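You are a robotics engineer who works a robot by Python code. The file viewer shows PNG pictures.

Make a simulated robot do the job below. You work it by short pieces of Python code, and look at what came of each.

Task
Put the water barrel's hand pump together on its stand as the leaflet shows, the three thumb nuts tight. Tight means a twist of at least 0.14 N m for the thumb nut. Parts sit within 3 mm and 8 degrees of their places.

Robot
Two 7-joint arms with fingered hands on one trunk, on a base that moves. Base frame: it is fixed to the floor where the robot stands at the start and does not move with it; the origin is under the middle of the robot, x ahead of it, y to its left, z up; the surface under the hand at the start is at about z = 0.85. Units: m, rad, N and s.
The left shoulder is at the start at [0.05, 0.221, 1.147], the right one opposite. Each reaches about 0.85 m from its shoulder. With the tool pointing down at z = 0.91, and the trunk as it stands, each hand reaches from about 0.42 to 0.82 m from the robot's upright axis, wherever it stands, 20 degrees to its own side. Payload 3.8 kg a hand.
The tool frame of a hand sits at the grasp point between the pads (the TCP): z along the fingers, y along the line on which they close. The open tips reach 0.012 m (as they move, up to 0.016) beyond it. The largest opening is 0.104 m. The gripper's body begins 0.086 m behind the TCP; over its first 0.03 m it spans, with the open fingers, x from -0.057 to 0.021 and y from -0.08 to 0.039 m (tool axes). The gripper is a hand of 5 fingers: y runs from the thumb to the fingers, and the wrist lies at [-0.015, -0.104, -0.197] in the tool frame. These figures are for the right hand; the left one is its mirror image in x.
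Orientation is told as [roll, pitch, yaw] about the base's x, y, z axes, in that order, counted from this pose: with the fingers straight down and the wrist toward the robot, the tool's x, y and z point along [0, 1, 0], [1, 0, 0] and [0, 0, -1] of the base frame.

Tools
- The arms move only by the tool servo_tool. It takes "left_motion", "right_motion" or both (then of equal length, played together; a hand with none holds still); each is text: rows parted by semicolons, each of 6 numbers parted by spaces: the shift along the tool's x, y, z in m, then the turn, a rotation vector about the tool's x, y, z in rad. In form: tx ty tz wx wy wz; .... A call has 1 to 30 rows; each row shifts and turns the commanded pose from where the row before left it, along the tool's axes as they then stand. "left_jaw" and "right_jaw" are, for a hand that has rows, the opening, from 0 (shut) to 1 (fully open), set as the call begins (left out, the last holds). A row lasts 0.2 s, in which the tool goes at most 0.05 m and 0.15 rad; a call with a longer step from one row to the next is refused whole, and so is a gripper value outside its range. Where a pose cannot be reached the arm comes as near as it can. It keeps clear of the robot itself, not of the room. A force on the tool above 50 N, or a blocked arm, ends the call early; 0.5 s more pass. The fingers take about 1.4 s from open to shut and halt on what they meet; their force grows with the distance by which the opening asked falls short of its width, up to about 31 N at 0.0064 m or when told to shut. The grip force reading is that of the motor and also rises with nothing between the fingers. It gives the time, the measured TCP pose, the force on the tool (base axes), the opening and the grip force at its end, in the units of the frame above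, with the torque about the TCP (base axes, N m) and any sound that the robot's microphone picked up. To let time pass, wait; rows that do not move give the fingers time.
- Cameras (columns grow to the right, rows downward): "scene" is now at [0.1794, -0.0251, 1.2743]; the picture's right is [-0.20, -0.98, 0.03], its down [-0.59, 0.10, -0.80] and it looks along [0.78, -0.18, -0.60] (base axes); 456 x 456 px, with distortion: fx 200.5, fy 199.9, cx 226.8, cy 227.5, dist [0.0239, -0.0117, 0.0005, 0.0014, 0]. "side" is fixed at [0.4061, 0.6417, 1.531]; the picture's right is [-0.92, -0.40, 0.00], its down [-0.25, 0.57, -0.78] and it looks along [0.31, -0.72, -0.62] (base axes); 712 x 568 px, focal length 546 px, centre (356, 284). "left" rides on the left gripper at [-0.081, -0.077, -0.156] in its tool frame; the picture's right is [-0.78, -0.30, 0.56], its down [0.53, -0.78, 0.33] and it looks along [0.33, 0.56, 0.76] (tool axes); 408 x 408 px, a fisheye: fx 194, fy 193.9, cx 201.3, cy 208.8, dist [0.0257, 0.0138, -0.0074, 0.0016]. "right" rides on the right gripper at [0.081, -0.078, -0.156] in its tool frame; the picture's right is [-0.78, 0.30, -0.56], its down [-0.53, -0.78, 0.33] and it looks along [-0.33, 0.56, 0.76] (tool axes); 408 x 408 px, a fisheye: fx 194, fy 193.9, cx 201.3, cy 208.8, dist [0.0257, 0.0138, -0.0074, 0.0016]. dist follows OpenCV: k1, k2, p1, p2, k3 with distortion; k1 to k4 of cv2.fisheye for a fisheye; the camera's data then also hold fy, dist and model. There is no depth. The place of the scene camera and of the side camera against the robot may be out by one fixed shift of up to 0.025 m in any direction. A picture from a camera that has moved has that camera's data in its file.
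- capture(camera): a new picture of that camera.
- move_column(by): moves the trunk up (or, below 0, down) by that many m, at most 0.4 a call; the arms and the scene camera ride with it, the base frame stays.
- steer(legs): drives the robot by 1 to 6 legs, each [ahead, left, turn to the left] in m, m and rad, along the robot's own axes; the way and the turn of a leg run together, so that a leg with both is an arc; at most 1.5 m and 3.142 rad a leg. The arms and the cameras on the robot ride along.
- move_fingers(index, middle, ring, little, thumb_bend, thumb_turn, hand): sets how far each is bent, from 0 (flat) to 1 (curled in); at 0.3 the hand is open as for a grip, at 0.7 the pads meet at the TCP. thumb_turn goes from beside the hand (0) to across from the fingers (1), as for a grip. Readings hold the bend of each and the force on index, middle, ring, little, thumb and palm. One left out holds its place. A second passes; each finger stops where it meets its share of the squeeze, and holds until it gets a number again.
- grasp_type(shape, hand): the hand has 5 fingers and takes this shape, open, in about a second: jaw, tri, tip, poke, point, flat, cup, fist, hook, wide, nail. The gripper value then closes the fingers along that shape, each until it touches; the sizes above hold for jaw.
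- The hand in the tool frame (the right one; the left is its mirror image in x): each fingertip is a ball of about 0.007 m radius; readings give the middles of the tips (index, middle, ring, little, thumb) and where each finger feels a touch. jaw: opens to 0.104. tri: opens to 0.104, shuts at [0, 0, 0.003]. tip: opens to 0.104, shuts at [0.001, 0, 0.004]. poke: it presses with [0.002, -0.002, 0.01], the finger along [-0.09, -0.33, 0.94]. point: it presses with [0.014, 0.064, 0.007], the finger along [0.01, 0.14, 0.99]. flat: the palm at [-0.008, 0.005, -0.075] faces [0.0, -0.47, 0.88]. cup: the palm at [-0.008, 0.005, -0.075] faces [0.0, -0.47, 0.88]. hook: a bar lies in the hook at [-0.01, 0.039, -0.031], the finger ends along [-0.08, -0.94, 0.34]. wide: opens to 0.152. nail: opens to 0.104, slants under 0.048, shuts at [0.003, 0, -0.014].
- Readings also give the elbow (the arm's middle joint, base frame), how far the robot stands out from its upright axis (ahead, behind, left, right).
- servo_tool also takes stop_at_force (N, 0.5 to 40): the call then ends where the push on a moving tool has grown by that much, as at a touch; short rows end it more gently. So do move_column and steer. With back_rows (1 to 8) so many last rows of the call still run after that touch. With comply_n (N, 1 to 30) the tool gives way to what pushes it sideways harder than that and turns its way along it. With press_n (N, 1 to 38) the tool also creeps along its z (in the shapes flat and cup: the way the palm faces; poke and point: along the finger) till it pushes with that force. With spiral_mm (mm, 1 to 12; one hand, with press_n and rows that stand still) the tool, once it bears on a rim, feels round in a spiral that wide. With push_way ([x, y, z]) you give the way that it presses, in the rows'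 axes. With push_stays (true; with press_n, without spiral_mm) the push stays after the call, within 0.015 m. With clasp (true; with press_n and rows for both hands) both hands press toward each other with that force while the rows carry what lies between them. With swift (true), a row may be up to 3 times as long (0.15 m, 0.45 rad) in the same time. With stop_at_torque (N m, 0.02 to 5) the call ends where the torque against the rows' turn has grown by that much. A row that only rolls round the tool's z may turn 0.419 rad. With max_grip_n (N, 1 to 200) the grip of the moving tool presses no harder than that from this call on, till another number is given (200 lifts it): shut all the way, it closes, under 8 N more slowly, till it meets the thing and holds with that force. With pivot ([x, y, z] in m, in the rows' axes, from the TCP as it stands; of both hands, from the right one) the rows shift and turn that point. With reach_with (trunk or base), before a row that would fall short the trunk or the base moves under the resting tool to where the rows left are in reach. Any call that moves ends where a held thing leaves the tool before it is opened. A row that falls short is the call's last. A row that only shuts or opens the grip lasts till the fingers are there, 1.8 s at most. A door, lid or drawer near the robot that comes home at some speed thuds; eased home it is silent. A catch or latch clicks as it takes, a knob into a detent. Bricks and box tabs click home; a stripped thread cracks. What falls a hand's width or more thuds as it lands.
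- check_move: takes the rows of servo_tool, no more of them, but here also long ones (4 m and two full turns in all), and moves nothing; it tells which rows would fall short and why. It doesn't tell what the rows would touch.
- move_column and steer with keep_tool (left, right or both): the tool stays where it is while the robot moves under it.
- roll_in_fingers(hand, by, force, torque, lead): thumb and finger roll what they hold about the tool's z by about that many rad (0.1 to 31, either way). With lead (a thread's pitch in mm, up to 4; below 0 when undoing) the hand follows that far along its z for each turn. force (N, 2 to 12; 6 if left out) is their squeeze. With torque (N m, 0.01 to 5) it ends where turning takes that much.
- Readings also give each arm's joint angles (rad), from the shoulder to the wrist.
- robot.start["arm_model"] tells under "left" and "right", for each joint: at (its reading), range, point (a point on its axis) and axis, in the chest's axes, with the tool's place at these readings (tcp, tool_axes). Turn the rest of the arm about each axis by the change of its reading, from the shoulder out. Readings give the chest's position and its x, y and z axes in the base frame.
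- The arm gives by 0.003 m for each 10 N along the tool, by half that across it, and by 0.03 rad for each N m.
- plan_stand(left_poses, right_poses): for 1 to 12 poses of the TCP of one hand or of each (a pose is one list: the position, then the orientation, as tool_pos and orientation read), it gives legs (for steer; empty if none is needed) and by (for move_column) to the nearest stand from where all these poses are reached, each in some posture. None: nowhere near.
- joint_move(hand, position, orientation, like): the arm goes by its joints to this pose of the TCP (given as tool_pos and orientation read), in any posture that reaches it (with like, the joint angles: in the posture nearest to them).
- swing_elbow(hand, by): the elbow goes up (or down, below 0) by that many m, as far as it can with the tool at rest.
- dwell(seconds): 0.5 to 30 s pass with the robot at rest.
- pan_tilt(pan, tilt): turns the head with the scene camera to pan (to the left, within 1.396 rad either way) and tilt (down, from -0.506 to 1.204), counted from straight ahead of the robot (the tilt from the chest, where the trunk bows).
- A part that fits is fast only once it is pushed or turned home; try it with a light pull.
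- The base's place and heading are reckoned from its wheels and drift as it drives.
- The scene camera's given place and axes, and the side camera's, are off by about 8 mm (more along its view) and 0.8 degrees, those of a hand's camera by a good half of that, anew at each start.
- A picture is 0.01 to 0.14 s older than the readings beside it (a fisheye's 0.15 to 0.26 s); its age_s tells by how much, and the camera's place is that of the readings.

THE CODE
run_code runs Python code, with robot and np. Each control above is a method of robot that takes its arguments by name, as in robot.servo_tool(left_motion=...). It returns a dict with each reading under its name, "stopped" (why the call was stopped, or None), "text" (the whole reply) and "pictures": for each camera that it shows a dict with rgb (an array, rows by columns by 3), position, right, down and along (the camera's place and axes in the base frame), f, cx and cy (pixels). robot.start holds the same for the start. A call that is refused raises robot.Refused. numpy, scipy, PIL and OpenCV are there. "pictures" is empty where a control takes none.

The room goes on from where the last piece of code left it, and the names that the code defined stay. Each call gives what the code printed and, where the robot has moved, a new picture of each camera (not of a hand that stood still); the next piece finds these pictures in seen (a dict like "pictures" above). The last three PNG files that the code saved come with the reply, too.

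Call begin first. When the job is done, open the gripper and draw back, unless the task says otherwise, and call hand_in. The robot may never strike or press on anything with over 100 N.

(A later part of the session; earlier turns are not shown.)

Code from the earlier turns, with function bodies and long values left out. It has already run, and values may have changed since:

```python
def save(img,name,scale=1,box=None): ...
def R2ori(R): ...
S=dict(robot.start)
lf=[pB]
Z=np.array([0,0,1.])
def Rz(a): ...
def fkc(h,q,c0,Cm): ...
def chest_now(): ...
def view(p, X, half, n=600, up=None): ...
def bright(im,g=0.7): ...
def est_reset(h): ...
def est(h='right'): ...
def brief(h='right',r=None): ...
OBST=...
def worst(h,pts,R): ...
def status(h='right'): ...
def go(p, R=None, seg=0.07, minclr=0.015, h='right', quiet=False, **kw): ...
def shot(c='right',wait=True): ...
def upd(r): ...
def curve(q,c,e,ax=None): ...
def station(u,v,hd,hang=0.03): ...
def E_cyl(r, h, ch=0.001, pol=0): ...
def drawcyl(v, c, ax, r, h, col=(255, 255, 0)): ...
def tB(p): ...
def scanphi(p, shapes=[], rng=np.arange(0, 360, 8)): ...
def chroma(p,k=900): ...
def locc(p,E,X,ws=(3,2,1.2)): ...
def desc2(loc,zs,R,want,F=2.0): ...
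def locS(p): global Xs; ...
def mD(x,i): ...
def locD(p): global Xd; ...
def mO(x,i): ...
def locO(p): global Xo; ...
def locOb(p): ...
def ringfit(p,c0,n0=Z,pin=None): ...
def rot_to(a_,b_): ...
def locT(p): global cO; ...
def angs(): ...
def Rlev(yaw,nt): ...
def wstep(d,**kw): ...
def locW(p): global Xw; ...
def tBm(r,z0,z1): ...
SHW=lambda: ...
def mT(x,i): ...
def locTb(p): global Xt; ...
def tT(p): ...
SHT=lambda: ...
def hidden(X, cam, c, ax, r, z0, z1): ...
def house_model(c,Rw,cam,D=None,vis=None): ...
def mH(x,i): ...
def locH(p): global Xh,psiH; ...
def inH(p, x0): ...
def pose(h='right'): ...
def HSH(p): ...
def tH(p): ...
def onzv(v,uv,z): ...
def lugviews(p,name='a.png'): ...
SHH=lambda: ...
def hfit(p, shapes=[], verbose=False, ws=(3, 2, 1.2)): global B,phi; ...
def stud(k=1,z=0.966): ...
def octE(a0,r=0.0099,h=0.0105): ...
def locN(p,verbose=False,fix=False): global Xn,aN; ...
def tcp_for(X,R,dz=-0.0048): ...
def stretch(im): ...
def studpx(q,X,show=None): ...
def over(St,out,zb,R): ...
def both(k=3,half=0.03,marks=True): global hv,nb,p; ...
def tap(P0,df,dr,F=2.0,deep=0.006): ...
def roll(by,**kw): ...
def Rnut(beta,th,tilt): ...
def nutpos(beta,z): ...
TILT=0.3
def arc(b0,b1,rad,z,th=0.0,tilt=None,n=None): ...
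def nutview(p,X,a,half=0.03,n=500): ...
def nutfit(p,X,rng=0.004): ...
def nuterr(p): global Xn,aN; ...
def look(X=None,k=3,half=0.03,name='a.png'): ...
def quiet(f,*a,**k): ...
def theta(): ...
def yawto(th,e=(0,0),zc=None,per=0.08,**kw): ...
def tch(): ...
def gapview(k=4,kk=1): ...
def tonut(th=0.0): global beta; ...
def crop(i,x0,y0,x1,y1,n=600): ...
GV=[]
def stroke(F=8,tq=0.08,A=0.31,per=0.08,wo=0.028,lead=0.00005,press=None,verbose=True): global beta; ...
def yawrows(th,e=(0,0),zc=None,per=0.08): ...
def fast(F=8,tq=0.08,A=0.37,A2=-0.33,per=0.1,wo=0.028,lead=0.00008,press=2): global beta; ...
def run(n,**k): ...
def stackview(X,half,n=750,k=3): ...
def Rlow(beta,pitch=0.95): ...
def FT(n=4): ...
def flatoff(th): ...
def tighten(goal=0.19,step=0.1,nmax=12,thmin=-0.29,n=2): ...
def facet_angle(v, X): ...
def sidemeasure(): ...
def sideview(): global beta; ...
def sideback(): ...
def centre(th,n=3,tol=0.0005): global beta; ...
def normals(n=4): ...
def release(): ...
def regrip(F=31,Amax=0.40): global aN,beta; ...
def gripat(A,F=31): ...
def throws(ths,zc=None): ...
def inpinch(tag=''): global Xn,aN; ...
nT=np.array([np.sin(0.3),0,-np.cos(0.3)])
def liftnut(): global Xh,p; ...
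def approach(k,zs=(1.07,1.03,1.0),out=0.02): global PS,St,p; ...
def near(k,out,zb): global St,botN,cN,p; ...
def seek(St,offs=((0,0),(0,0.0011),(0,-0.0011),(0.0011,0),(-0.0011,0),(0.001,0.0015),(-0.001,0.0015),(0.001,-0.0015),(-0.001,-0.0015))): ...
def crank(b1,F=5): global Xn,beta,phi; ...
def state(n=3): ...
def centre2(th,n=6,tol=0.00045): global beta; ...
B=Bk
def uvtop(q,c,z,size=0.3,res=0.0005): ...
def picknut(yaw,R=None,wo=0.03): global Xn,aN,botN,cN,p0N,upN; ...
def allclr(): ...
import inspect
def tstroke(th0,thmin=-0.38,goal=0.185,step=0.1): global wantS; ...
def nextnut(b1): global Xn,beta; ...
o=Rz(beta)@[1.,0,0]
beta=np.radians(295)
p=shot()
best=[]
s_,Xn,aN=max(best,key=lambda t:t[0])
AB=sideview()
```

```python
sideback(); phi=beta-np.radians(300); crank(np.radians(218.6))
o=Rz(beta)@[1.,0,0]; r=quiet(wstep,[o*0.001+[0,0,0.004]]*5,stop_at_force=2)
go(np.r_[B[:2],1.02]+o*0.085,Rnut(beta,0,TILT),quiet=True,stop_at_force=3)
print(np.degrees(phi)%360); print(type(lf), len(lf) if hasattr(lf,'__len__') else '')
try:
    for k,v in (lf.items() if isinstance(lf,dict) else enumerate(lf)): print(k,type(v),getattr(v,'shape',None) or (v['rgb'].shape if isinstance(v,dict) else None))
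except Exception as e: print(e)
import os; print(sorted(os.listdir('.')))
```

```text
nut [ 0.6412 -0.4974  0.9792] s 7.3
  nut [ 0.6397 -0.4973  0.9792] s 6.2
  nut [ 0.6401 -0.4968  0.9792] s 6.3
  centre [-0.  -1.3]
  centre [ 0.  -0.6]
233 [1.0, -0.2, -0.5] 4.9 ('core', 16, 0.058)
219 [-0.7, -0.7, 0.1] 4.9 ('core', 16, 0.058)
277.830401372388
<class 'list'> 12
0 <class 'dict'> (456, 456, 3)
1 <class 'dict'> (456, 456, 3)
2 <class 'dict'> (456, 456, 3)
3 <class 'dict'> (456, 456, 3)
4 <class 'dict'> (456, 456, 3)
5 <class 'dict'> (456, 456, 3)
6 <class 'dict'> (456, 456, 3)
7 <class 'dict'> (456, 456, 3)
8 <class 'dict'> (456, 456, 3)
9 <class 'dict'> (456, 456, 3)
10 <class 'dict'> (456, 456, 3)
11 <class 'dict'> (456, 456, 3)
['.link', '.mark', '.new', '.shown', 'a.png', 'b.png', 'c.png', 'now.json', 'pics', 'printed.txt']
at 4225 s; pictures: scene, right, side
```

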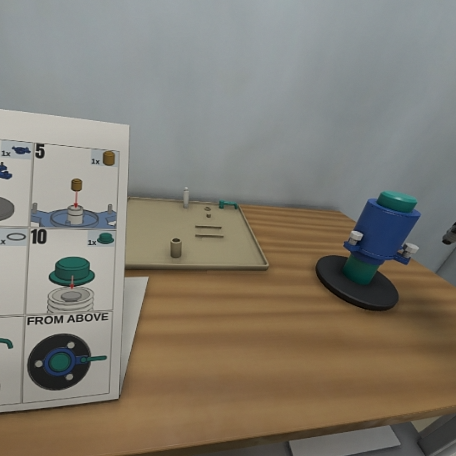

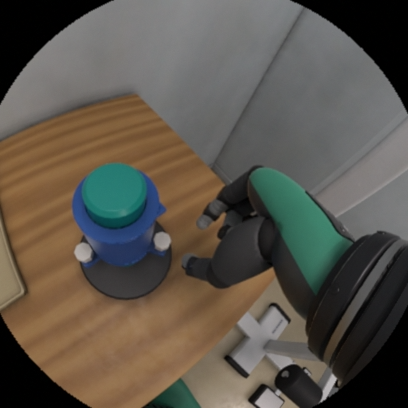

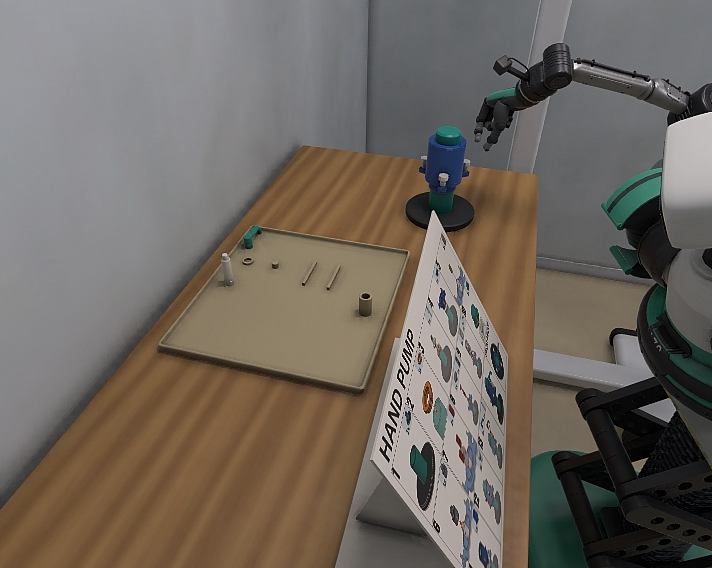

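```python
arc(beta,np.radians(278),0.09,1.02); beta=np.radians(278); o=Rz(beta)@[1.,0,0]; phi=np.radians(278)
pa=shot(); m,x=hfit(pa,verbose=True); print(B,np.degrees(phi))
Pg=np.r_[B[:2],0.958]+Rz(phi)@[0.06,0,0]
va=view(pa,Pg,0.025,600); va['rgb']=bright(va['rgb']); drawcyl(va,Pg,Z,0.0043,0.007)
go(np.r_[B[:2],0.97]+o*0.135,Rnut(beta,0,TILT),quiet=True,stop_at_force=3); go(np.r_[B[:2],0.91]+o*0.16,Rnut(beta,0,0.1),stop_at_force=3)
pb=shot(); vb=stackview(Pg,0.025,600); vb0=vb['rgb'].copy(); drawcyl(vb,Pg,Z,0.0043,0.007)
save(np.hstack([va['rgb'],vb['rgb'],vb0]),'a.png')
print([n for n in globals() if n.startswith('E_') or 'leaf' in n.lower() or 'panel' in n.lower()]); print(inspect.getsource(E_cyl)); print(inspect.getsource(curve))
```

```text
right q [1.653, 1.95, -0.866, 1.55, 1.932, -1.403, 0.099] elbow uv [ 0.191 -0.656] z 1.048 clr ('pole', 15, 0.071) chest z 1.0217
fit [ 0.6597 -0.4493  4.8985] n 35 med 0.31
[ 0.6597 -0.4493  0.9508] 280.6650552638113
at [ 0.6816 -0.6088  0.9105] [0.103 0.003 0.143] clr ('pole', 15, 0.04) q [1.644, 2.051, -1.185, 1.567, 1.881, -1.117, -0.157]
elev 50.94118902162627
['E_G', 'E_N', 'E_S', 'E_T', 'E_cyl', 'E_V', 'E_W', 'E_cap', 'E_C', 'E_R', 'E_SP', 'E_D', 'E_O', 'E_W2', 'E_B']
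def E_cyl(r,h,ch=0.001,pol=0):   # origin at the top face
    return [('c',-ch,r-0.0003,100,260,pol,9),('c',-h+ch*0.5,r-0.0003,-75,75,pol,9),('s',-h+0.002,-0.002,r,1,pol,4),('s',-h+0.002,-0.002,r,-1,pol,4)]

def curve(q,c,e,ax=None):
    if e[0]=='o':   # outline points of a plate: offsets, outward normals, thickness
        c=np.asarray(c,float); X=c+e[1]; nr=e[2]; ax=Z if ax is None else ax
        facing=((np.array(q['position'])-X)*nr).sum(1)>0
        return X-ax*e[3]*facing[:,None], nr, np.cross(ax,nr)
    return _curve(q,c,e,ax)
at 4240 s; pictures: scene, right, side, a.png
```

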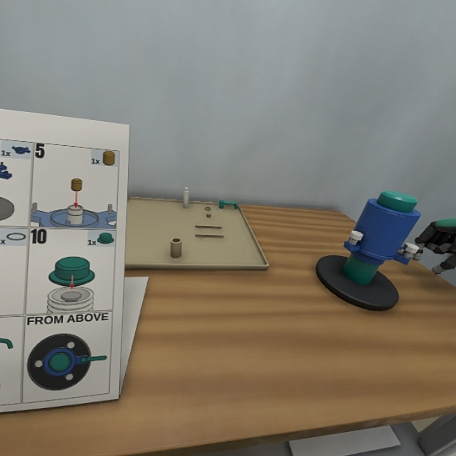

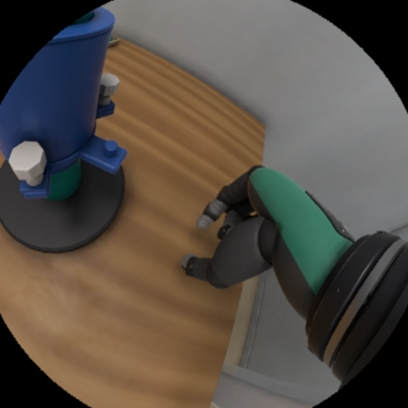

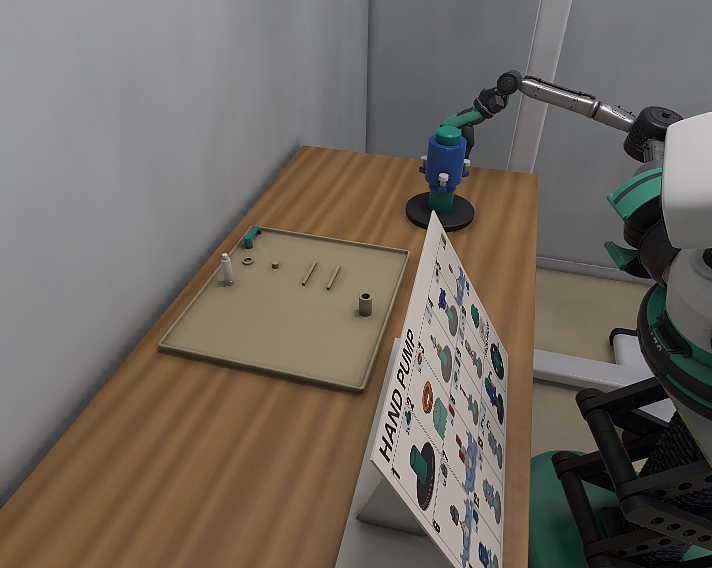

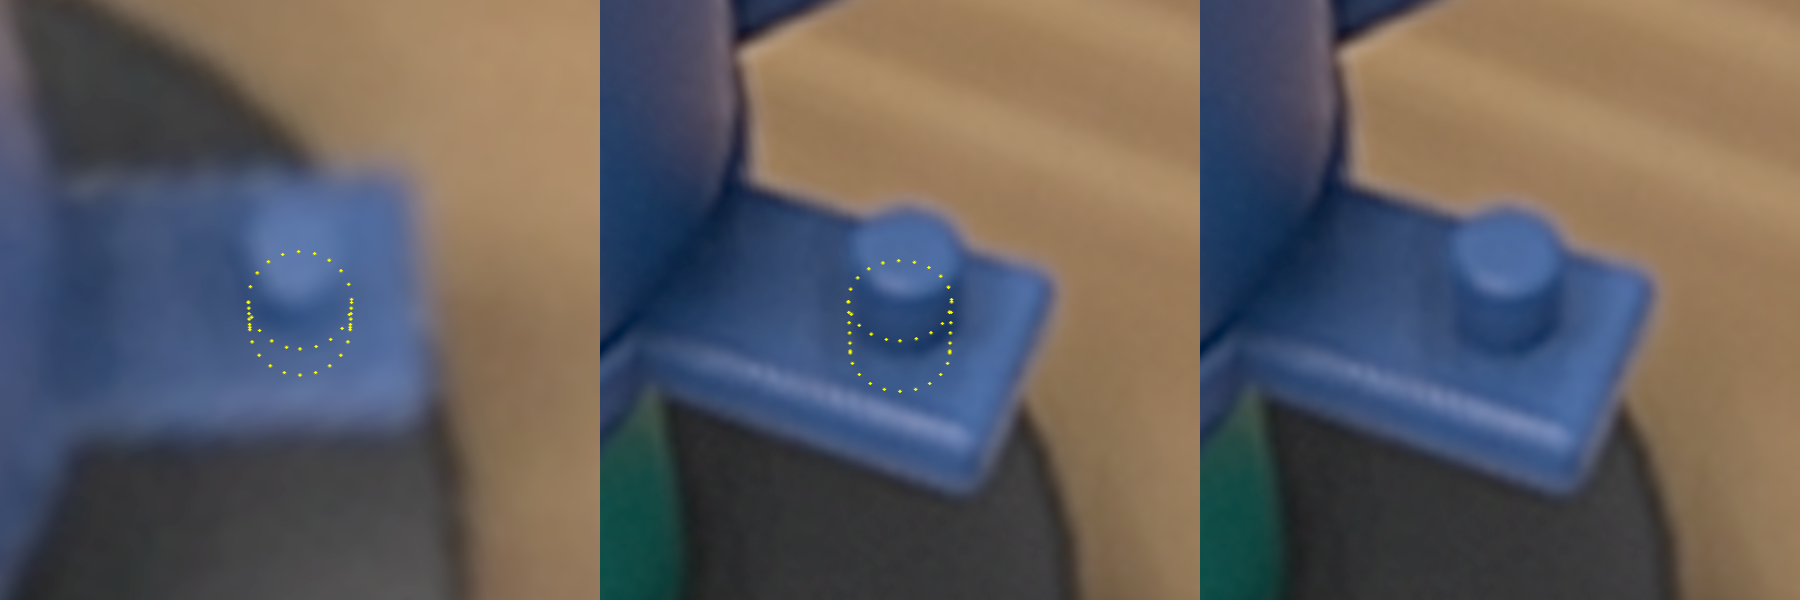

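```python
def rayv(v,uv):
    d=np.array(v['along'])+np.array(v['right'])*(uv[0]-v['cx'])/v['f']+np.array(v['down'])*(uv[1]-v['cy'])/v['f']; return np.array(v['position']),d/np.linalg.norm(d)
def tri3(L):
    A=np.zeros((3,3)); b=np.zeros(3)
    for o_,d in L: M=np.eye(3)-np.outer(d,d); A+=M; b+=M@o_
    X=np.linalg.solve(A,b); return X,[round(float(np.linalg.norm(np.cross(X-o_,d)))*1e3,2) for o_,d in L]
print(tri3([rayv(va,(297,250)),rayv(vb,(307,252))]),Pg,onzv(va,(297,250),0.958),onzv(vb,(307,252),0.958))
go(np.r_[B[:2],0.97]+o*0.135,Rnut(beta,0,TILT),quiet=True,stop_at_force=3); go(np.r_[B[:2],1.03]+o*0.10,Rnut(beta,0,TILT),stop_at_force=3)
save(np.vstack([np.hstack([lf[i+j]['rgb'] for j in range(4)]) for i in (0,4,8)]),'a.png'); print(os.listdir('pics')[:10],len(os.listdir('pics')))
```

```text
(array([ 0.6738, -0.5072,  0.9606]), [0.31, 0.31]) [ 0.6708 -0.5083  0.958 ] [ 0.675  -0.5072  0.958 ] [ 0.6754 -0.5058  0.958 ]
at [ 0.6737 -0.5474  1.0299] [0.298 0.004 0.14 ] clr ('pole', 15, 0.064) q [1.646, 1.918, -0.819, 1.496, 1.911, -1.454, 0.08]
['2166_left.png', '213_right.png', '2163_right.json', '1644_right.json', '147_right.json', '3016_scene.png', '222_right.json', '136_right.png', '5995_right.png', '1926_side.json'] 5110
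at 4246 s; pictures: scene, right, side, a.png
```

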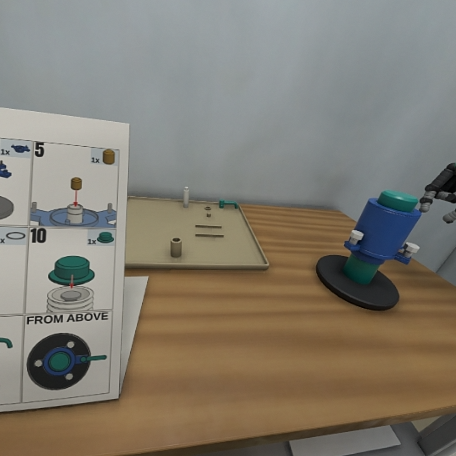

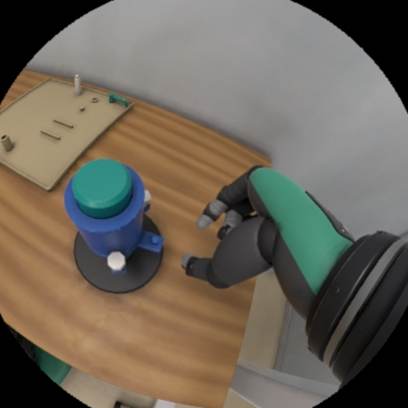

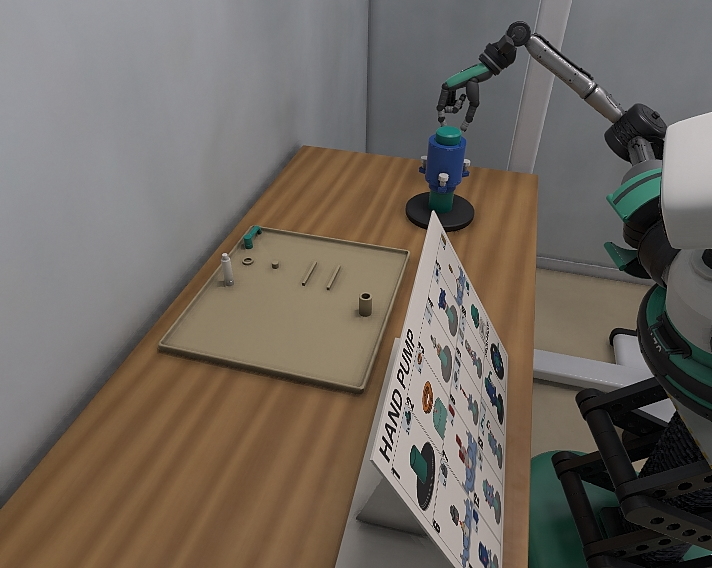

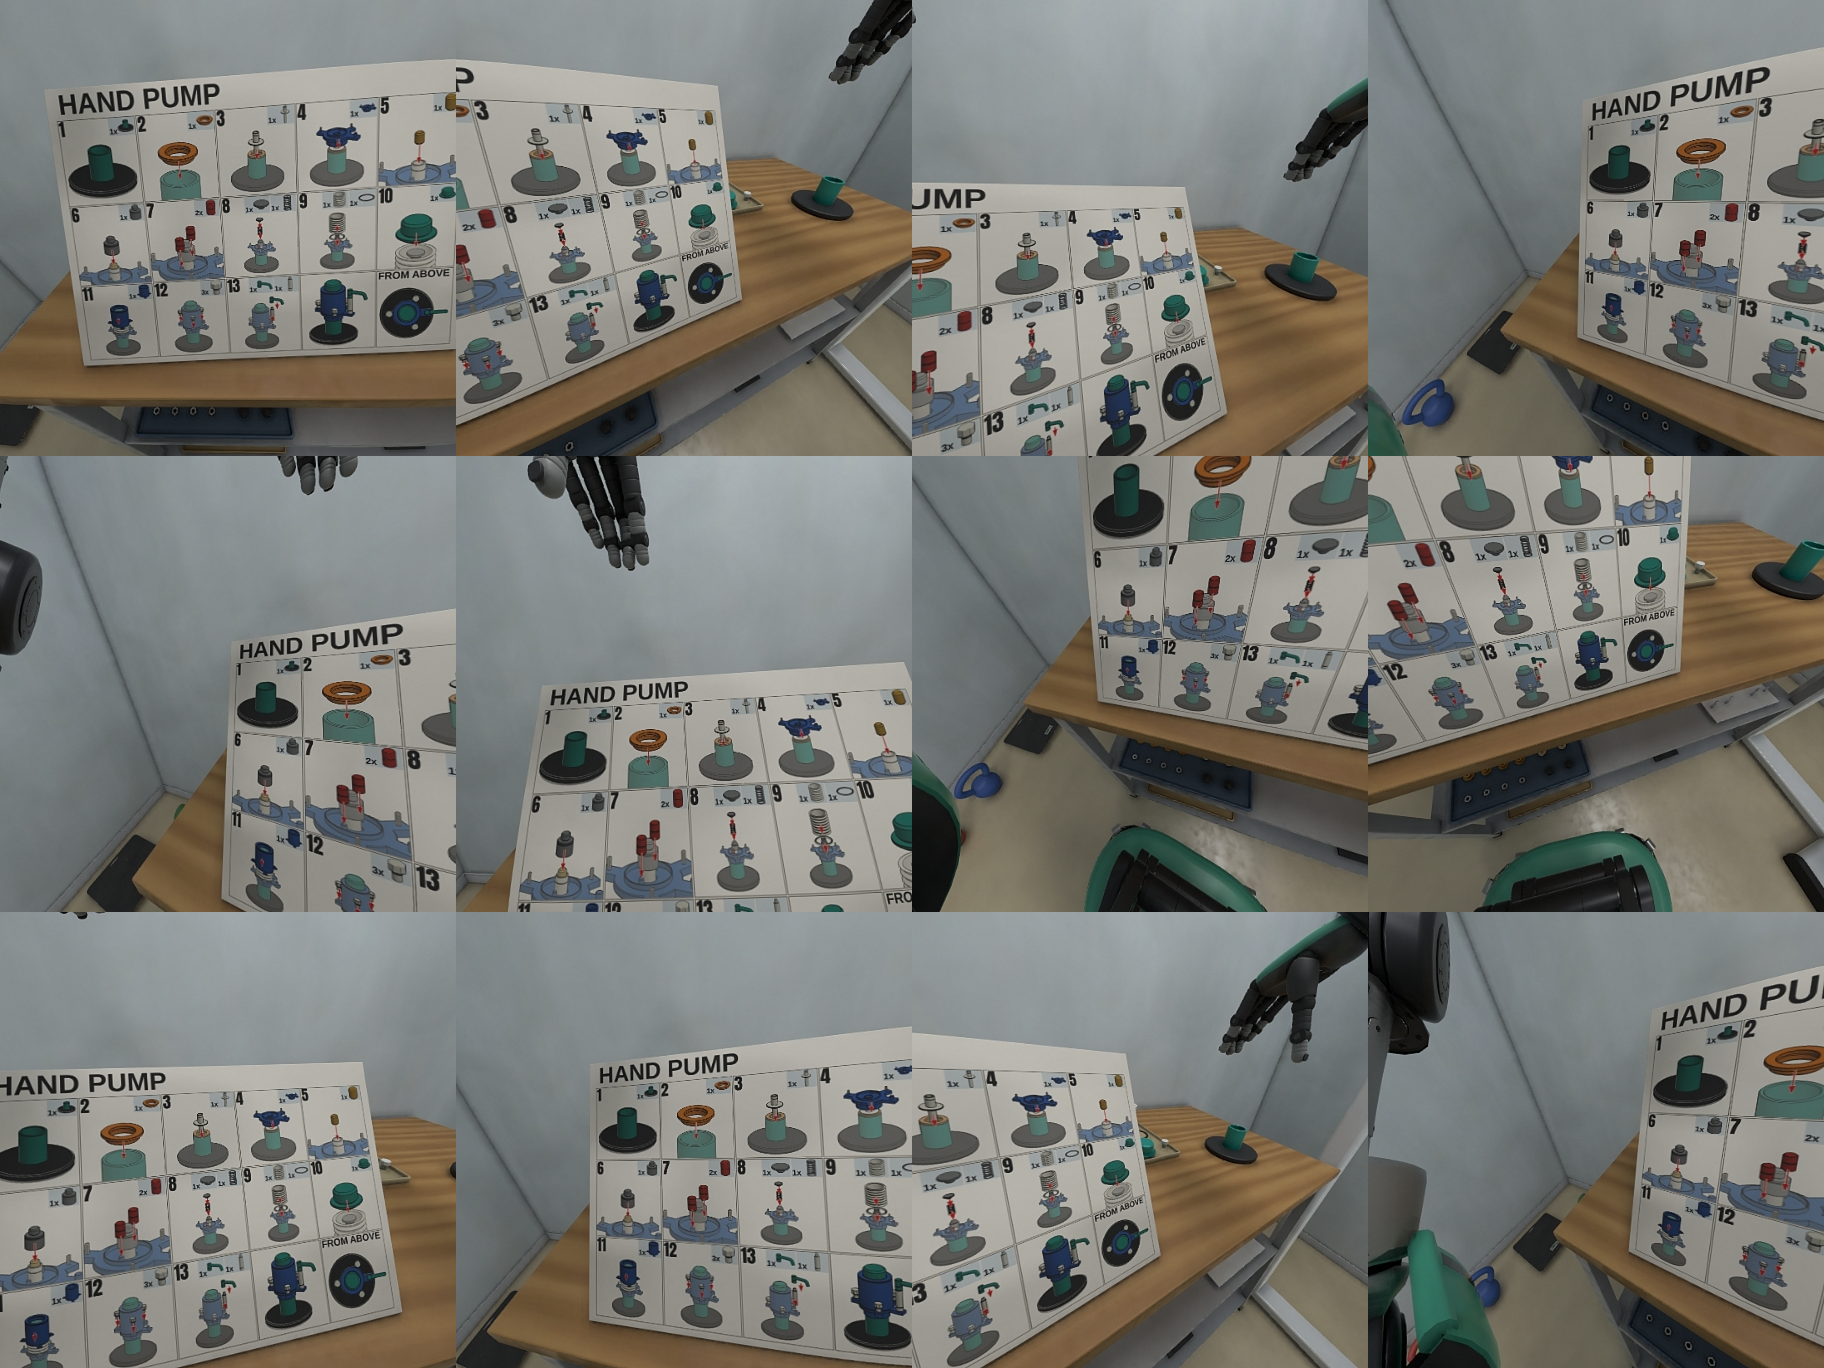

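```python
PEG=np.array([0.6738,-0.5072,0.9606]); OBST['core']=(B[:2].copy(),0.041,1.06); OBST['pump']=(B[:2].copy(),0.07,0.985)
go([0.69,-0.535,1.125],Rnut(beta,0,TILT)); 
r=upd(robot.swing_elbow(hand='right',by=0.08)); est_reset('right'); status()
go([0.777,-0.364,1.125],Rlev(0.0,nT)); status(); allclr()
station(0.052,-0.135,45,hang=0.0); brief(); allclr()
```

```text
at [ 0.6892 -0.5369  1.1251] [ 0.3   -0.004  0.138] clr ('pole', 15, 0.071) q [1.733, 1.377, -0.225, 1.218, 1.286, -1.995, 0.103]
right q [1.724, 1.478, -0.391, 1.246, 1.44, -1.885, 0.127] elbow uv [ 0.304 -0.635] z 1.052 clr ('pole', 15, 0.077) chest z 1.0413
at [ 0.7759 -0.3629  1.1243] [ 0.299 -0.001  0.002] clr ('pump', 6, 0.047) q [1.836, 1.026, -0.452, 1.302, 1.045, -1.878, 0.497]
right q [1.836, 1.026, -0.452, 1.302, 1.045, -1.878, 0.497] elbow uv [ 0.412 -0.554] z 1.04 clr ('pump', 6, 0.047) chest z 1.0313
{'board': (0, 0.328), 'table': (6, 0.11), 'wall': (19, 0.242), 'pole': (6, 0.197), 'pump': (6, 0.047), 'riser': (17, 0.519), 'core': (8, 0.053), 'holder': (6, 0.413)}
sim ('pump', 6, 0.018) tcp ends [0.7893 0.0594 1.1259] nearest pump 0.146
Traceback (most recent call last):
  File "code322", line 5, in <module>
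    station(0.052,-0.135,45,hang=0.0); brief(); allclr()
    ~~~~~~~^^^^^^^^^^^^^^^^^^^^^^^^^^
  File "code67", line 11, in station
    if w[2]<0.02 or (dp<0.16 and t[2]-hang<OBST['pump'][2]+0.02): raise RuntimeError('drive not clear')
                                                                  ^^^^^^^^^^^^^^^^^^^^^^^^^^^^^^^^^^^^^
RuntimeError: drive not clear
at 4253 s; pictures: scene, right, side
```

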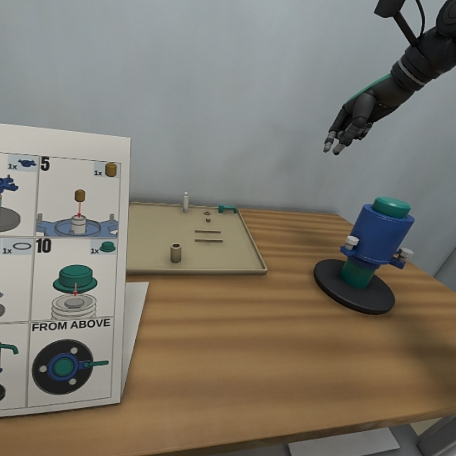

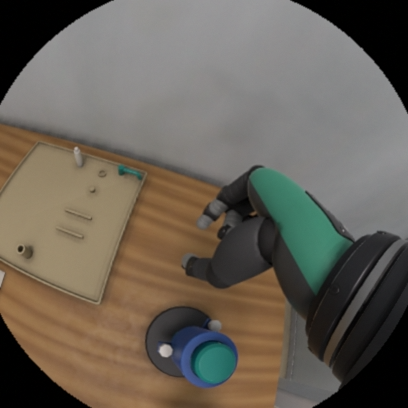

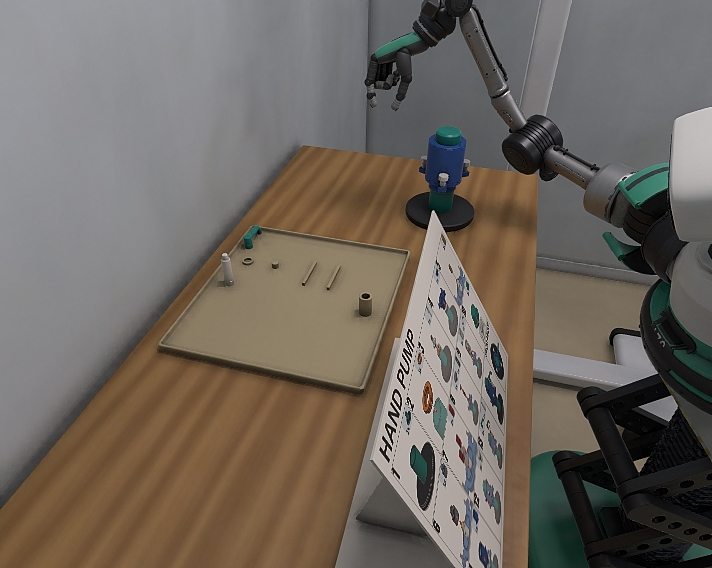

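```python
for i in range(5):
    z0=S['right_elbow'][2]
    r=upd(robot.swing_elbow(hand='right',by=0.05)); est_reset('right'); status()
    if S['right_elbow'][2]>1.2 or S['right_elbow'][2]<z0+0.005: break
print(r['text'][:300]); allclr()
```

```text
right q [2.346, 1.223, -1.276, 1.304, 1.438, -1.628, 0.585] elbow uv [ 0.365 -0.591] z 1.085 clr ('core', 9, 0.099) chest z 1.0319
right q [2.875, 1.21, -1.988, 1.3, 1.672, -1.47, 0.585] elbow uv [ 0.337 -0.598] z 1.12 clr ('core', 10, 0.128) chest z 1.0306
right q [2.875, 1.21, -1.986, 1.3, 1.67, -1.47, 0.585] elbow uv [ 0.337 -0.598] z 1.12 clr ('core', 10, 0.128) chest z 1.0306
time_s: 4257.0
left_tool_pos: [0.0088, 0.4608, 0.9174]
left_orientation: [0.0, -0.001, 1.229]
left_force: [-0.6, 0.4, -0.2]
left_torque: [-0.02, -0.02, -0.01]
left_width: 0.1037
left_finger_force: 0.1
left_shape: jaw
left_bend: [0.3, 0.3, 0.3, 0.3, 0.3, 0.97]
left_finger forces: [0.0, 0.0, 0.0, 0.0,
{'board': (0, 0.33), 'table': (2, 0.189), 'wall': (19, 0.243), 'pole': (6, 0.16), 'pump': (6, 0.159), 'riser': (17, 0.52), 'core': (10, 0.128), 'holder': (17, 0.462)}
at 4257 s; pictures: scene, side
```

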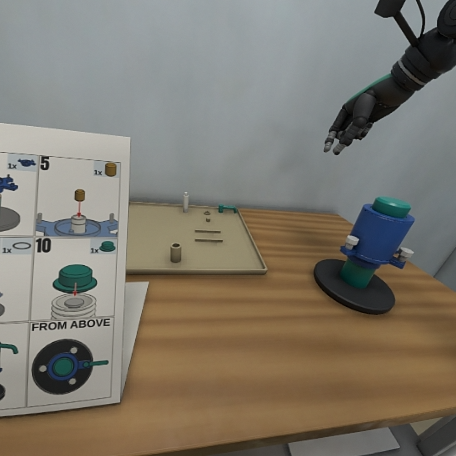

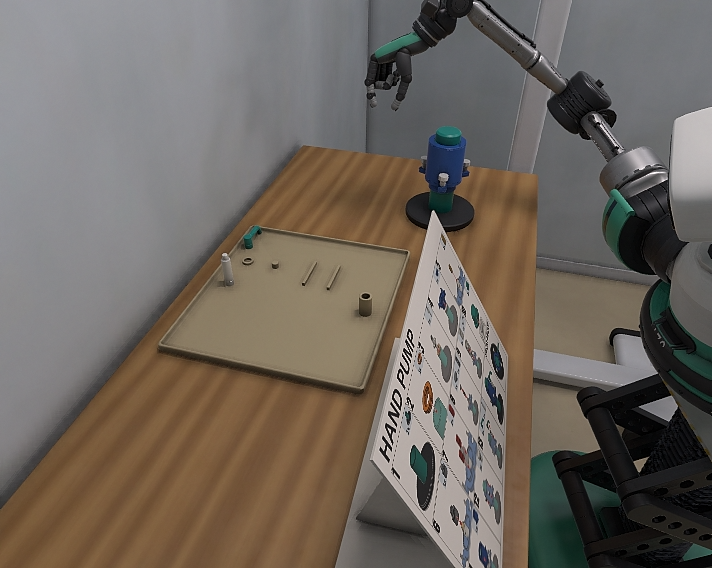

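```python
def simq(q1,n=20):
    q0=np.array(S['right_joint angles']); ch=chest_now(); out=[]
    for t in np.linspace(0,1,n+1):
        pts,R_=fkc('right',q0+(np.array(q1)-q0)*t,*ch); w=worst('right',pts,R_); out.append((t,w,pts[-1],pts[3]))
    return out
for t,w,tc,el in simq([0.288,2.4,0.1,1.33,2.35,-1.1,0.5],10): print('%.1f'%t,w,tc,el)
```

```text
0.0 ('core', 10, 0.128) [ 0.7754 -0.3635  1.1254] [ 0.4225 -0.5411  1.1203]
0.1 ('core', 10, 0.086) [ 0.7808 -0.3701  1.0705] [ 0.4252 -0.5541  1.0805]
0.2 ('core', 16, 0.055) [ 0.7786 -0.3975  1.0277] [ 0.4121 -0.5707  1.049 ]
0.3 ('core', 16, 0.044) [ 0.7698 -0.4401  0.9998] [ 0.3875 -0.5884  1.0315]
0.4 ('core', 16, 0.069) [ 0.7555 -0.4896  0.9905] [ 0.357  -0.6039  1.0311]
0.5 ('pole', 12, 0.062) [ 0.739  -0.5348  1.0024] [ 0.3272 -0.6138  1.0484]
0.6 ('pole', 15, 0.043) [ 0.7258 -0.5633  1.0345] [ 0.3044 -0.6147  1.0809]
0.7 ('pole', 15, 0.054) [ 0.7219 -0.5633  1.0793] [ 0.2938 -0.6041  1.1233]
0.8 ('pole', 15, 0.103) [ 0.7302 -0.5271  1.1234] [ 0.2985 -0.5807  1.1685]
0.9 ('core', 16, 0.176) [ 0.7476 -0.4533  1.15  ] [ 0.3186 -0.5449  1.2084]
1.0 ('core', 16, 0.179) [ 0.7634 -0.348   1.1453] [ 0.3517 -0.4983  1.2357]
at 4257 s; pictures: none, as the robot has not moved
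```

```python
station(0.052,-0.135,45,hang=0.0); brief(); allclr()
for t,w,tc,el in simq([0.288,2.4,0.1,1.33,2.35,-1.1,0.5],10): print('%.1f'%t,w,tc,el)
```

```text
sim ('core', 6, 0.06) tcp ends [0.7901 0.0571 1.1254] nearest pump 0.144
base [ 0.0552 -0.1347] 44.51318760862732 None [0.613, 0.338, 0.68, 0.558]
right q [2.875, 1.21, -1.986, 1.299, 1.67, -1.47, 0.585] elbow uv [ 0.521 -0.357] z 1.12 clr ('core', 6, 0.097) chest z 1.0302
right t=4260 pos [0.7943 0.0477 1.1244] ori [0.301 0.    0.496] F [0.1, 0.3, -0.6] T [0.01, 0.03, 0.04] w 0.0277 grip 0.1 ff [0.0, 0.0, 0.1, 0.0, 0.0, 0.1]
{'board': (10, 0.147), 'table': (1, 0.136), 'wall': (19, 0.148), 'pole': (6, 0.406), 'pump': (6, 0.115), 'riser': (16, 0.335), 'core': (6, 0.097), 'holder': (6, 0.254)}
0.0 ('core', 6, 0.097) [0.7945 0.0486 1.125 ] [ 0.568  -0.2751  1.1198]
0.1 ('core', 6, 0.074) [0.8024 0.0453 1.07  ] [ 0.5765 -0.2853  1.0799]
0.2 ('pump', 6, 0.046) [0.8134 0.0202 1.0272] [ 0.5729 -0.306   1.0485]
0.3 ('pump', 6, 0.025) [ 0.8259 -0.0214  0.9992] [ 0.5596 -0.3333  1.031 ]
0.4 ('pump', 6, 0.021) [ 0.8368 -0.0718  0.9899] [ 0.5401 -0.3614  1.0306]
0.5 ('core', 9, 0.03) [ 0.8437 -0.1194  1.0019] [ 0.5185 -0.3843  1.0479]
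0.6 ('core', 9, 0.043) [ 0.8455 -0.1507  1.034 ] [ 0.4989 -0.3959  1.0803]
0.7 ('core', 8, 0.086) [ 0.8421 -0.1526  1.0788] [ 0.4846 -0.3916  1.1227]
0.8 ('core', 6, 0.121) [ 0.8322 -0.1168  1.1228] [ 0.4776 -0.3688  1.1679]
0.9 ('table', 0, 0.137) [ 0.8125 -0.0435  1.1495] [ 0.4783 -0.3277  1.2079]
1.0 ('table', 0, 0.137) [0.7764 0.0567 1.1448] [ 0.4853 -0.271   1.2352]
at 4259 s; pictures: scene, right, left, side
```

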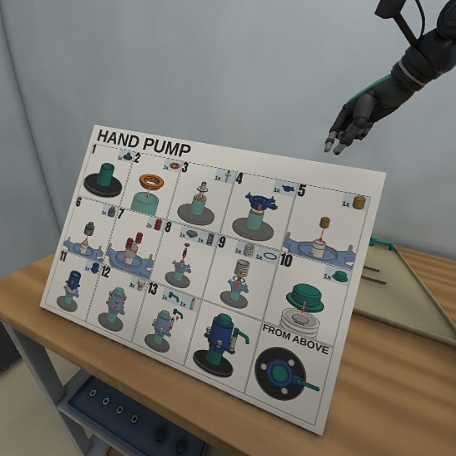

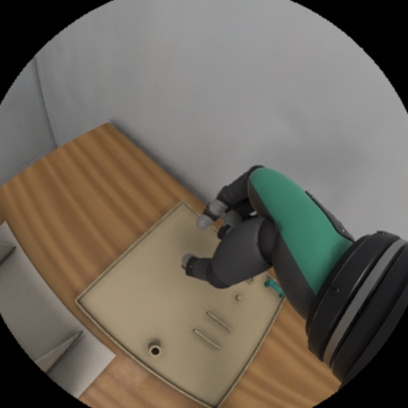

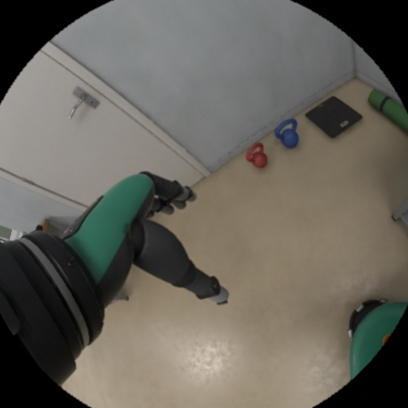

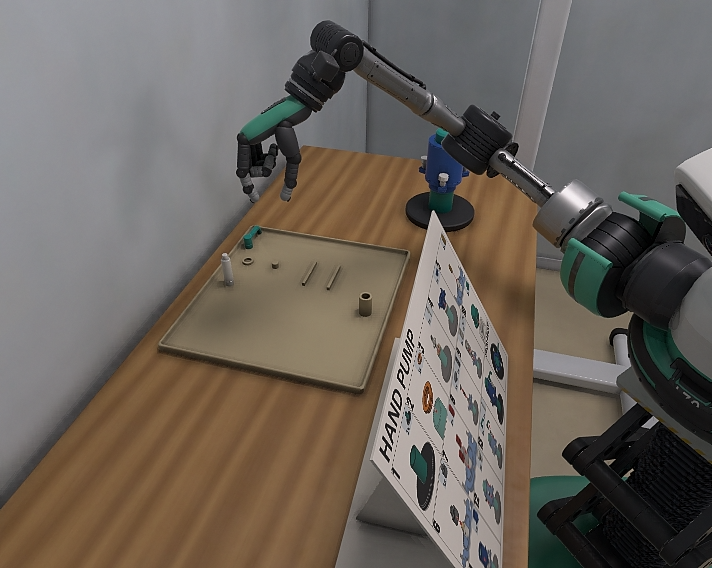

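```python
r=upd(robot.move_column(by=0.13)); est_reset('right'); print(r['stopped']); brief(); status(); allclr(); print(S['chest position'],S['chest axes'],S['left_tool_pos'])
for t,w,tc,el in simq([0.288,2.4,0.1,1.33,2.35,-1.1,0.5],10): print('%.1f'%t,w,tc,el)
```

```text
None
right t=4262 pos [0.7952 0.0513 1.2567] ori [ 0.3   -0.004  0.498] F [-1.1, 0.7, 2.2] T [-0.11, -0.04, 0.0] w 0.0277 grip 0.0 ff [0.1, 0.0, 0.0, 0.0, 0.0, 0.0]
right q [1.868, 1.04, -0.883, 1.131, 1.208, -1.651, 0.501] elbow uv [ 0.529 -0.317] z 1.215 clr ('wall', 19, 0.146) chest z 1.172
{'board': (6, 0.166), 'table': (1, 0.276), 'wall': (19, 0.146), 'pole': (6, 0.447), 'pump': (6, 0.212), 'riser': (6, 0.447), 'core': (6, 0.177), 'holder': (6, 0.304)}
[0.0804, -0.1184, 1.172] [[0.5959, 0.7938, -0.1216], [-0.7997, 0.6004, 0.0002], [0.0731, 0.0972, 0.9926]] [-0.2705, 0.4118, 1.0498]
0.0 ('wall', 19, 0.146) [0.796  0.0508 1.2569] [ 0.57   -0.2346  1.215 ]
0.1 ('wall', 19, 0.129) [0.8167 0.0084 1.2185] [ 0.5687 -0.2717  1.1905]
0.2 ('core', 6, 0.105) [ 0.8311 -0.0394  1.1951] [ 0.5598 -0.3102  1.1769]
0.3 ('core', 6, 0.091) [ 0.8392 -0.0878  1.1882] [ 0.5451 -0.3469  1.1755]
0.4 ('core', 6, 0.097) [ 0.8411 -0.1311  1.1979] [ 0.5267 -0.3786  1.1863]
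0.5 ('core', 6, 0.12) [ 0.8372 -0.1629  1.2227] [ 0.5067 -0.4025  1.2082]
0.6 ('core', 6, 0.154) [ 0.8276 -0.1773  1.2587] [ 0.4868 -0.4158  1.2392]
0.7 ('wall', 19, 0.172) [ 0.8126 -0.1694  1.3001] [ 0.4688 -0.4169  1.2762]
0.8 ('wall', 19, 0.189) [ 0.792  -0.1372  1.3391] [ 0.4535 -0.4048  1.3156]
0.9 ('wall', 19, 0.207) [ 0.7649 -0.0817  1.3673] [ 0.4415 -0.3796  1.3537]
1.0 ('wall', 19, 0.229) [ 0.7296 -0.0076  1.3773] [ 0.4326 -0.3422  1.3865]
at 4262 s; pictures: scene, right, left, side
```

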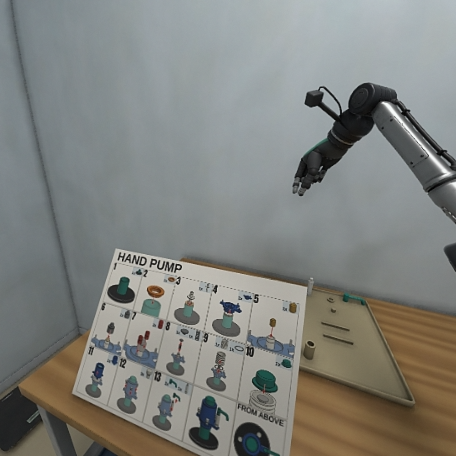

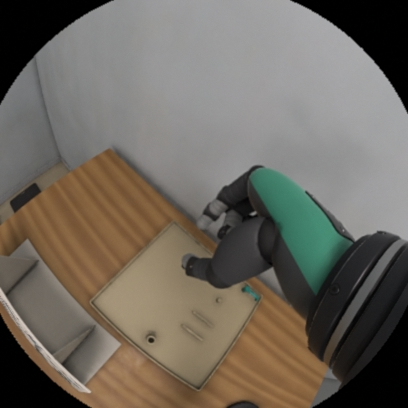

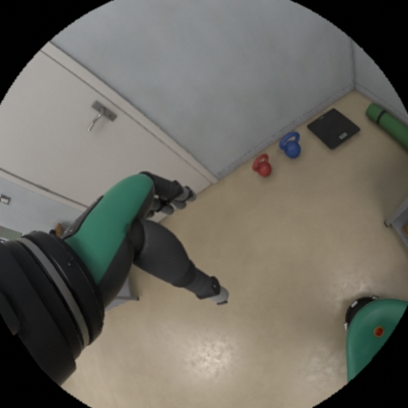

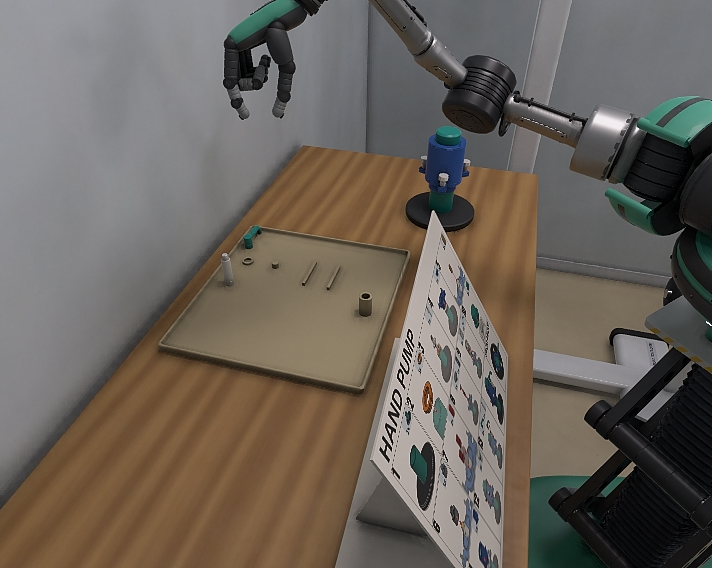

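```python
pp,RR=est()
r=upd(robot.joint_move(hand='right',position=[float(x) for x in pp],orientation=[float(x) for x in R2ori(RR)],like=[0.288,2.3,0.1,1.2,2.35,-1.1,0.5])); est_reset('right'); print(r['stopped']); brief(); status()
if S['right_joint angles'][1]>1.8:
    r=upd(robot.move_column(by=-0.135)); est_reset('right'); print(r['stopped']); brief(); status(); allclr(); print(S['chest position'],S['chest axes'],S['left_tool_pos'])
```

```text
Traceback (most recent call last):
  File "code327", line 2, in <module>
    r=upd(robot.joint_move(hand='right',position=[float(x) for x in pp],orientation=[float(x) for x in R2ori(RR)],like=[0.288,2.3,0.1,1.2,2.35,-1.1,0.5])); est_reset('right'); print(r['stopped']); brief(); status()
          ~~~~~~~~~~~~~~~~^^^^^^^^^^^^^^^^^^^^^^^^^^^^^^^^^^^^^^^^^^^^^^^^^^^^^^^^^^^^^^^^^^^^^^^^^^^^^^^^^^^^^^^^^^^^^^^^^^^^^^^^^^^^^^^^^^^^^^^^^^^^^^^
Refused: it found no way there; nothing moved
at 4262 s; pictures: scene, side
```

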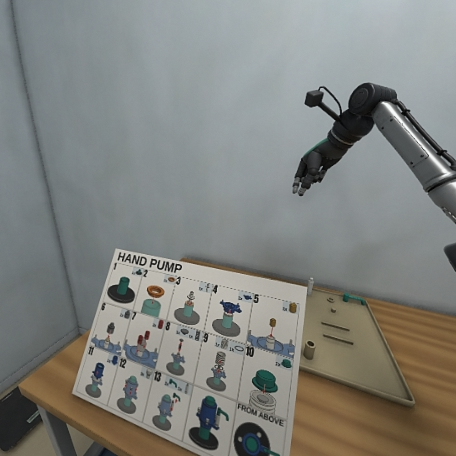

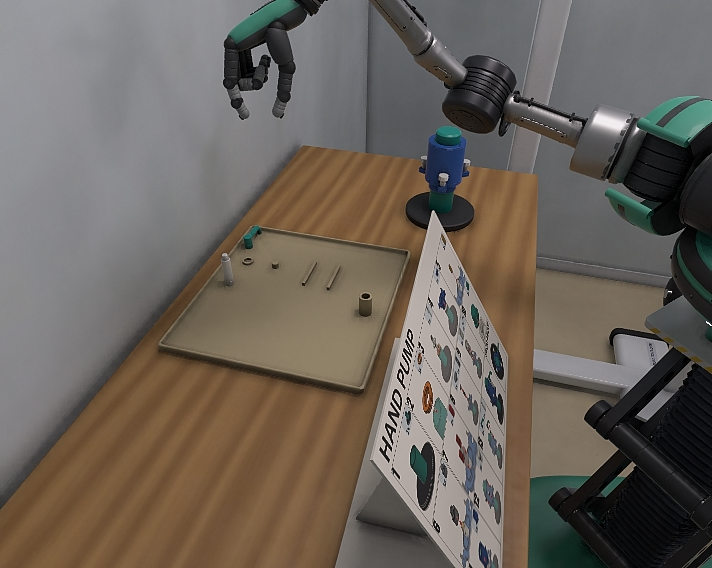

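```python
def jgo(q1,minclr=0.05):
    w=min((s[1] for s in simq(q1)),key=lambda w:w[2]); pts,R_=fkc('right',q1,*chest_now()); print('sim',w,pts[-1],np.round(R2ori(R_),2))
    if w[2]<minclr: raise RuntimeError('not clear')
    r=upd(robot.joint_move(hand='right',position=[float(x) for x in pts[-1]],orientation=[float(x) for x in R2ori(R_)],like=[float(x) for x in q1])); est_reset('right'); print(r['stopped']); status()
q0=np.array(S['right_joint angles']); qT=np.array([0.288,2.4,0.1,1.33,2.35,-1.1,0.5])
jgo(q0+0.55*(qT-q0))
jgo(np.array([0.2,2.25,0.15,1.3,2.2,-1.0,0.5])); brief()
```

```text
sim ('core', 6, 0.091) [ 0.8331 -0.1726  1.2396] [0.59 0.01 0.22]
None
right q [0.838, 1.866, -0.307, 1.227, 1.963, -1.276, 0.471] elbow uv [ 0.418 -0.482] z 1.245 clr ('wall', 19, 0.149) chest z 1.1732
sim ('wall', 19, 0.149) [ 0.7839 -0.0084  1.3407] [ 0.4  -0.21  0.4 ]
None
right q [0.187, 2.222, 0.202, 1.299, 2.145, -1.028, 0.525] elbow uv [ 0.414 -0.412] z 1.352 clr ('wall', 19, 0.179) chest z 1.1728
right t=4267 pos [ 0.7823 -0.0085  1.3404] ori [ 0.406 -0.207  0.397] F [0.7, 0.7, -0.1] T [0.01, 0.01, 0.02] w 0.0278 grip 0.0 ff [0.0, 0.1, 0.0, 0.0, 0.0, 0.1]
at 4267 s; pictures: scene, right, side
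```

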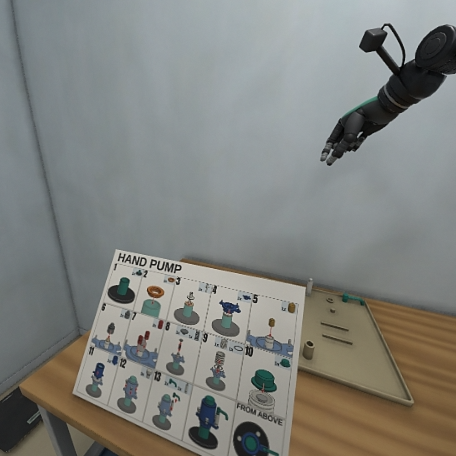

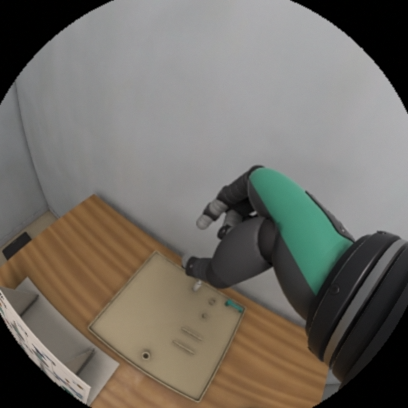

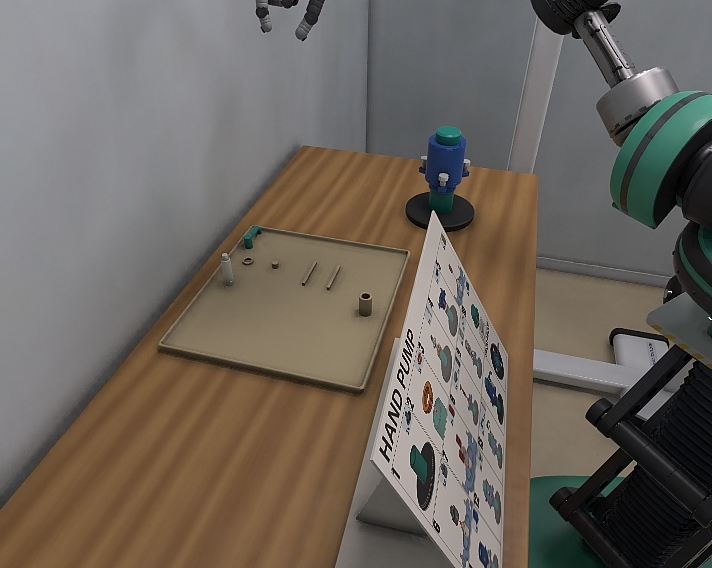

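```python
r=upd(robot.move_column(by=-0.14)); est_reset('right'); print(r['stopped']); brief(); status(); print(S['chest position'],S['left_tool_pos'])
go([0.85,-0.06,1.06],Rlev(0.4,nT)); allclr()
go([0.89,-0.10,0.97],Rlev(0.4,nT)); allclr()
p1=shot(); RI=np.array([0.9535,-0.0225,0.93]); SP=np.array([0.987,-0.142,0.885])
a=view(p1,RI-[0,0,0.035],0.06,700); a['rgb']=bright(a['rgb']); drawcyl(a,RI,Z,0.0042,0.01); drawcyl(a,RI-[0,0,0.01],Z,0.0085,0.063)
b=view(p1,SP-[0,0.02,0.01],0.06,700); b['rgb']=bright(b['rgb']); drawcyl(b,SP,Z,0.009,0.028)
save(np.hstack([a['rgb'],b['rgb']]),'a.png')
```

```text
None
right t=4269 pos [ 0.7836 -0.0088  1.203 ] ori [ 0.409 -0.214  0.392] F [0.2, -0.3, -0.1] T [0.01, -0.04, -0.02] w 0.0278 grip 0.0 ff [0.0, 0.0, 0.1, 0.1, 0.0, 0.0]
right q [0.496, 1.972, 0.48, 1.4, 1.81, -1.319, 0.627] elbow uv [ 0.469 -0.409] z 1.138 clr ('core', 6, 0.087) chest z 1.0206
[0.1124, -0.0769, 1.0206] [-0.273, 0.4096, 0.9094]
at [ 0.8498 -0.0606  1.0604] [0.298 0.    0.4  ] clr ('core', 6, 0.05) q [0.466, 1.78, 0.33, 1.321, 1.703, -1.379, 0.429]
{'board': (0, 0.171), 'table': (1, 0.122), 'wall': (19, 0.112), 'pole': (6, 0.345), 'pump': (6, 0.061), 'riser': (16, 0.278), 'core': (6, 0.05), 'holder': (10, 0.279)}
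at [ 0.8905 -0.1002  0.9713] [ 0.297 -0.002  0.4  ] clr ('pump', 6, 0.016) q [0.595, 1.422, 0.389, 1.292, 1.354, -1.464, 0.264]
{'board': (1, 0.164), 'table': (6, 0.055), 'wall': (19, 0.079), 'pole': (6, 0.356), 'pump': (6, 0.016), 'riser': (16, 0.213), 'core': (6, 0.045), 'holder': (10, 0.221)}
at 4275 s; pictures: scene, right, left, side, a.png
```

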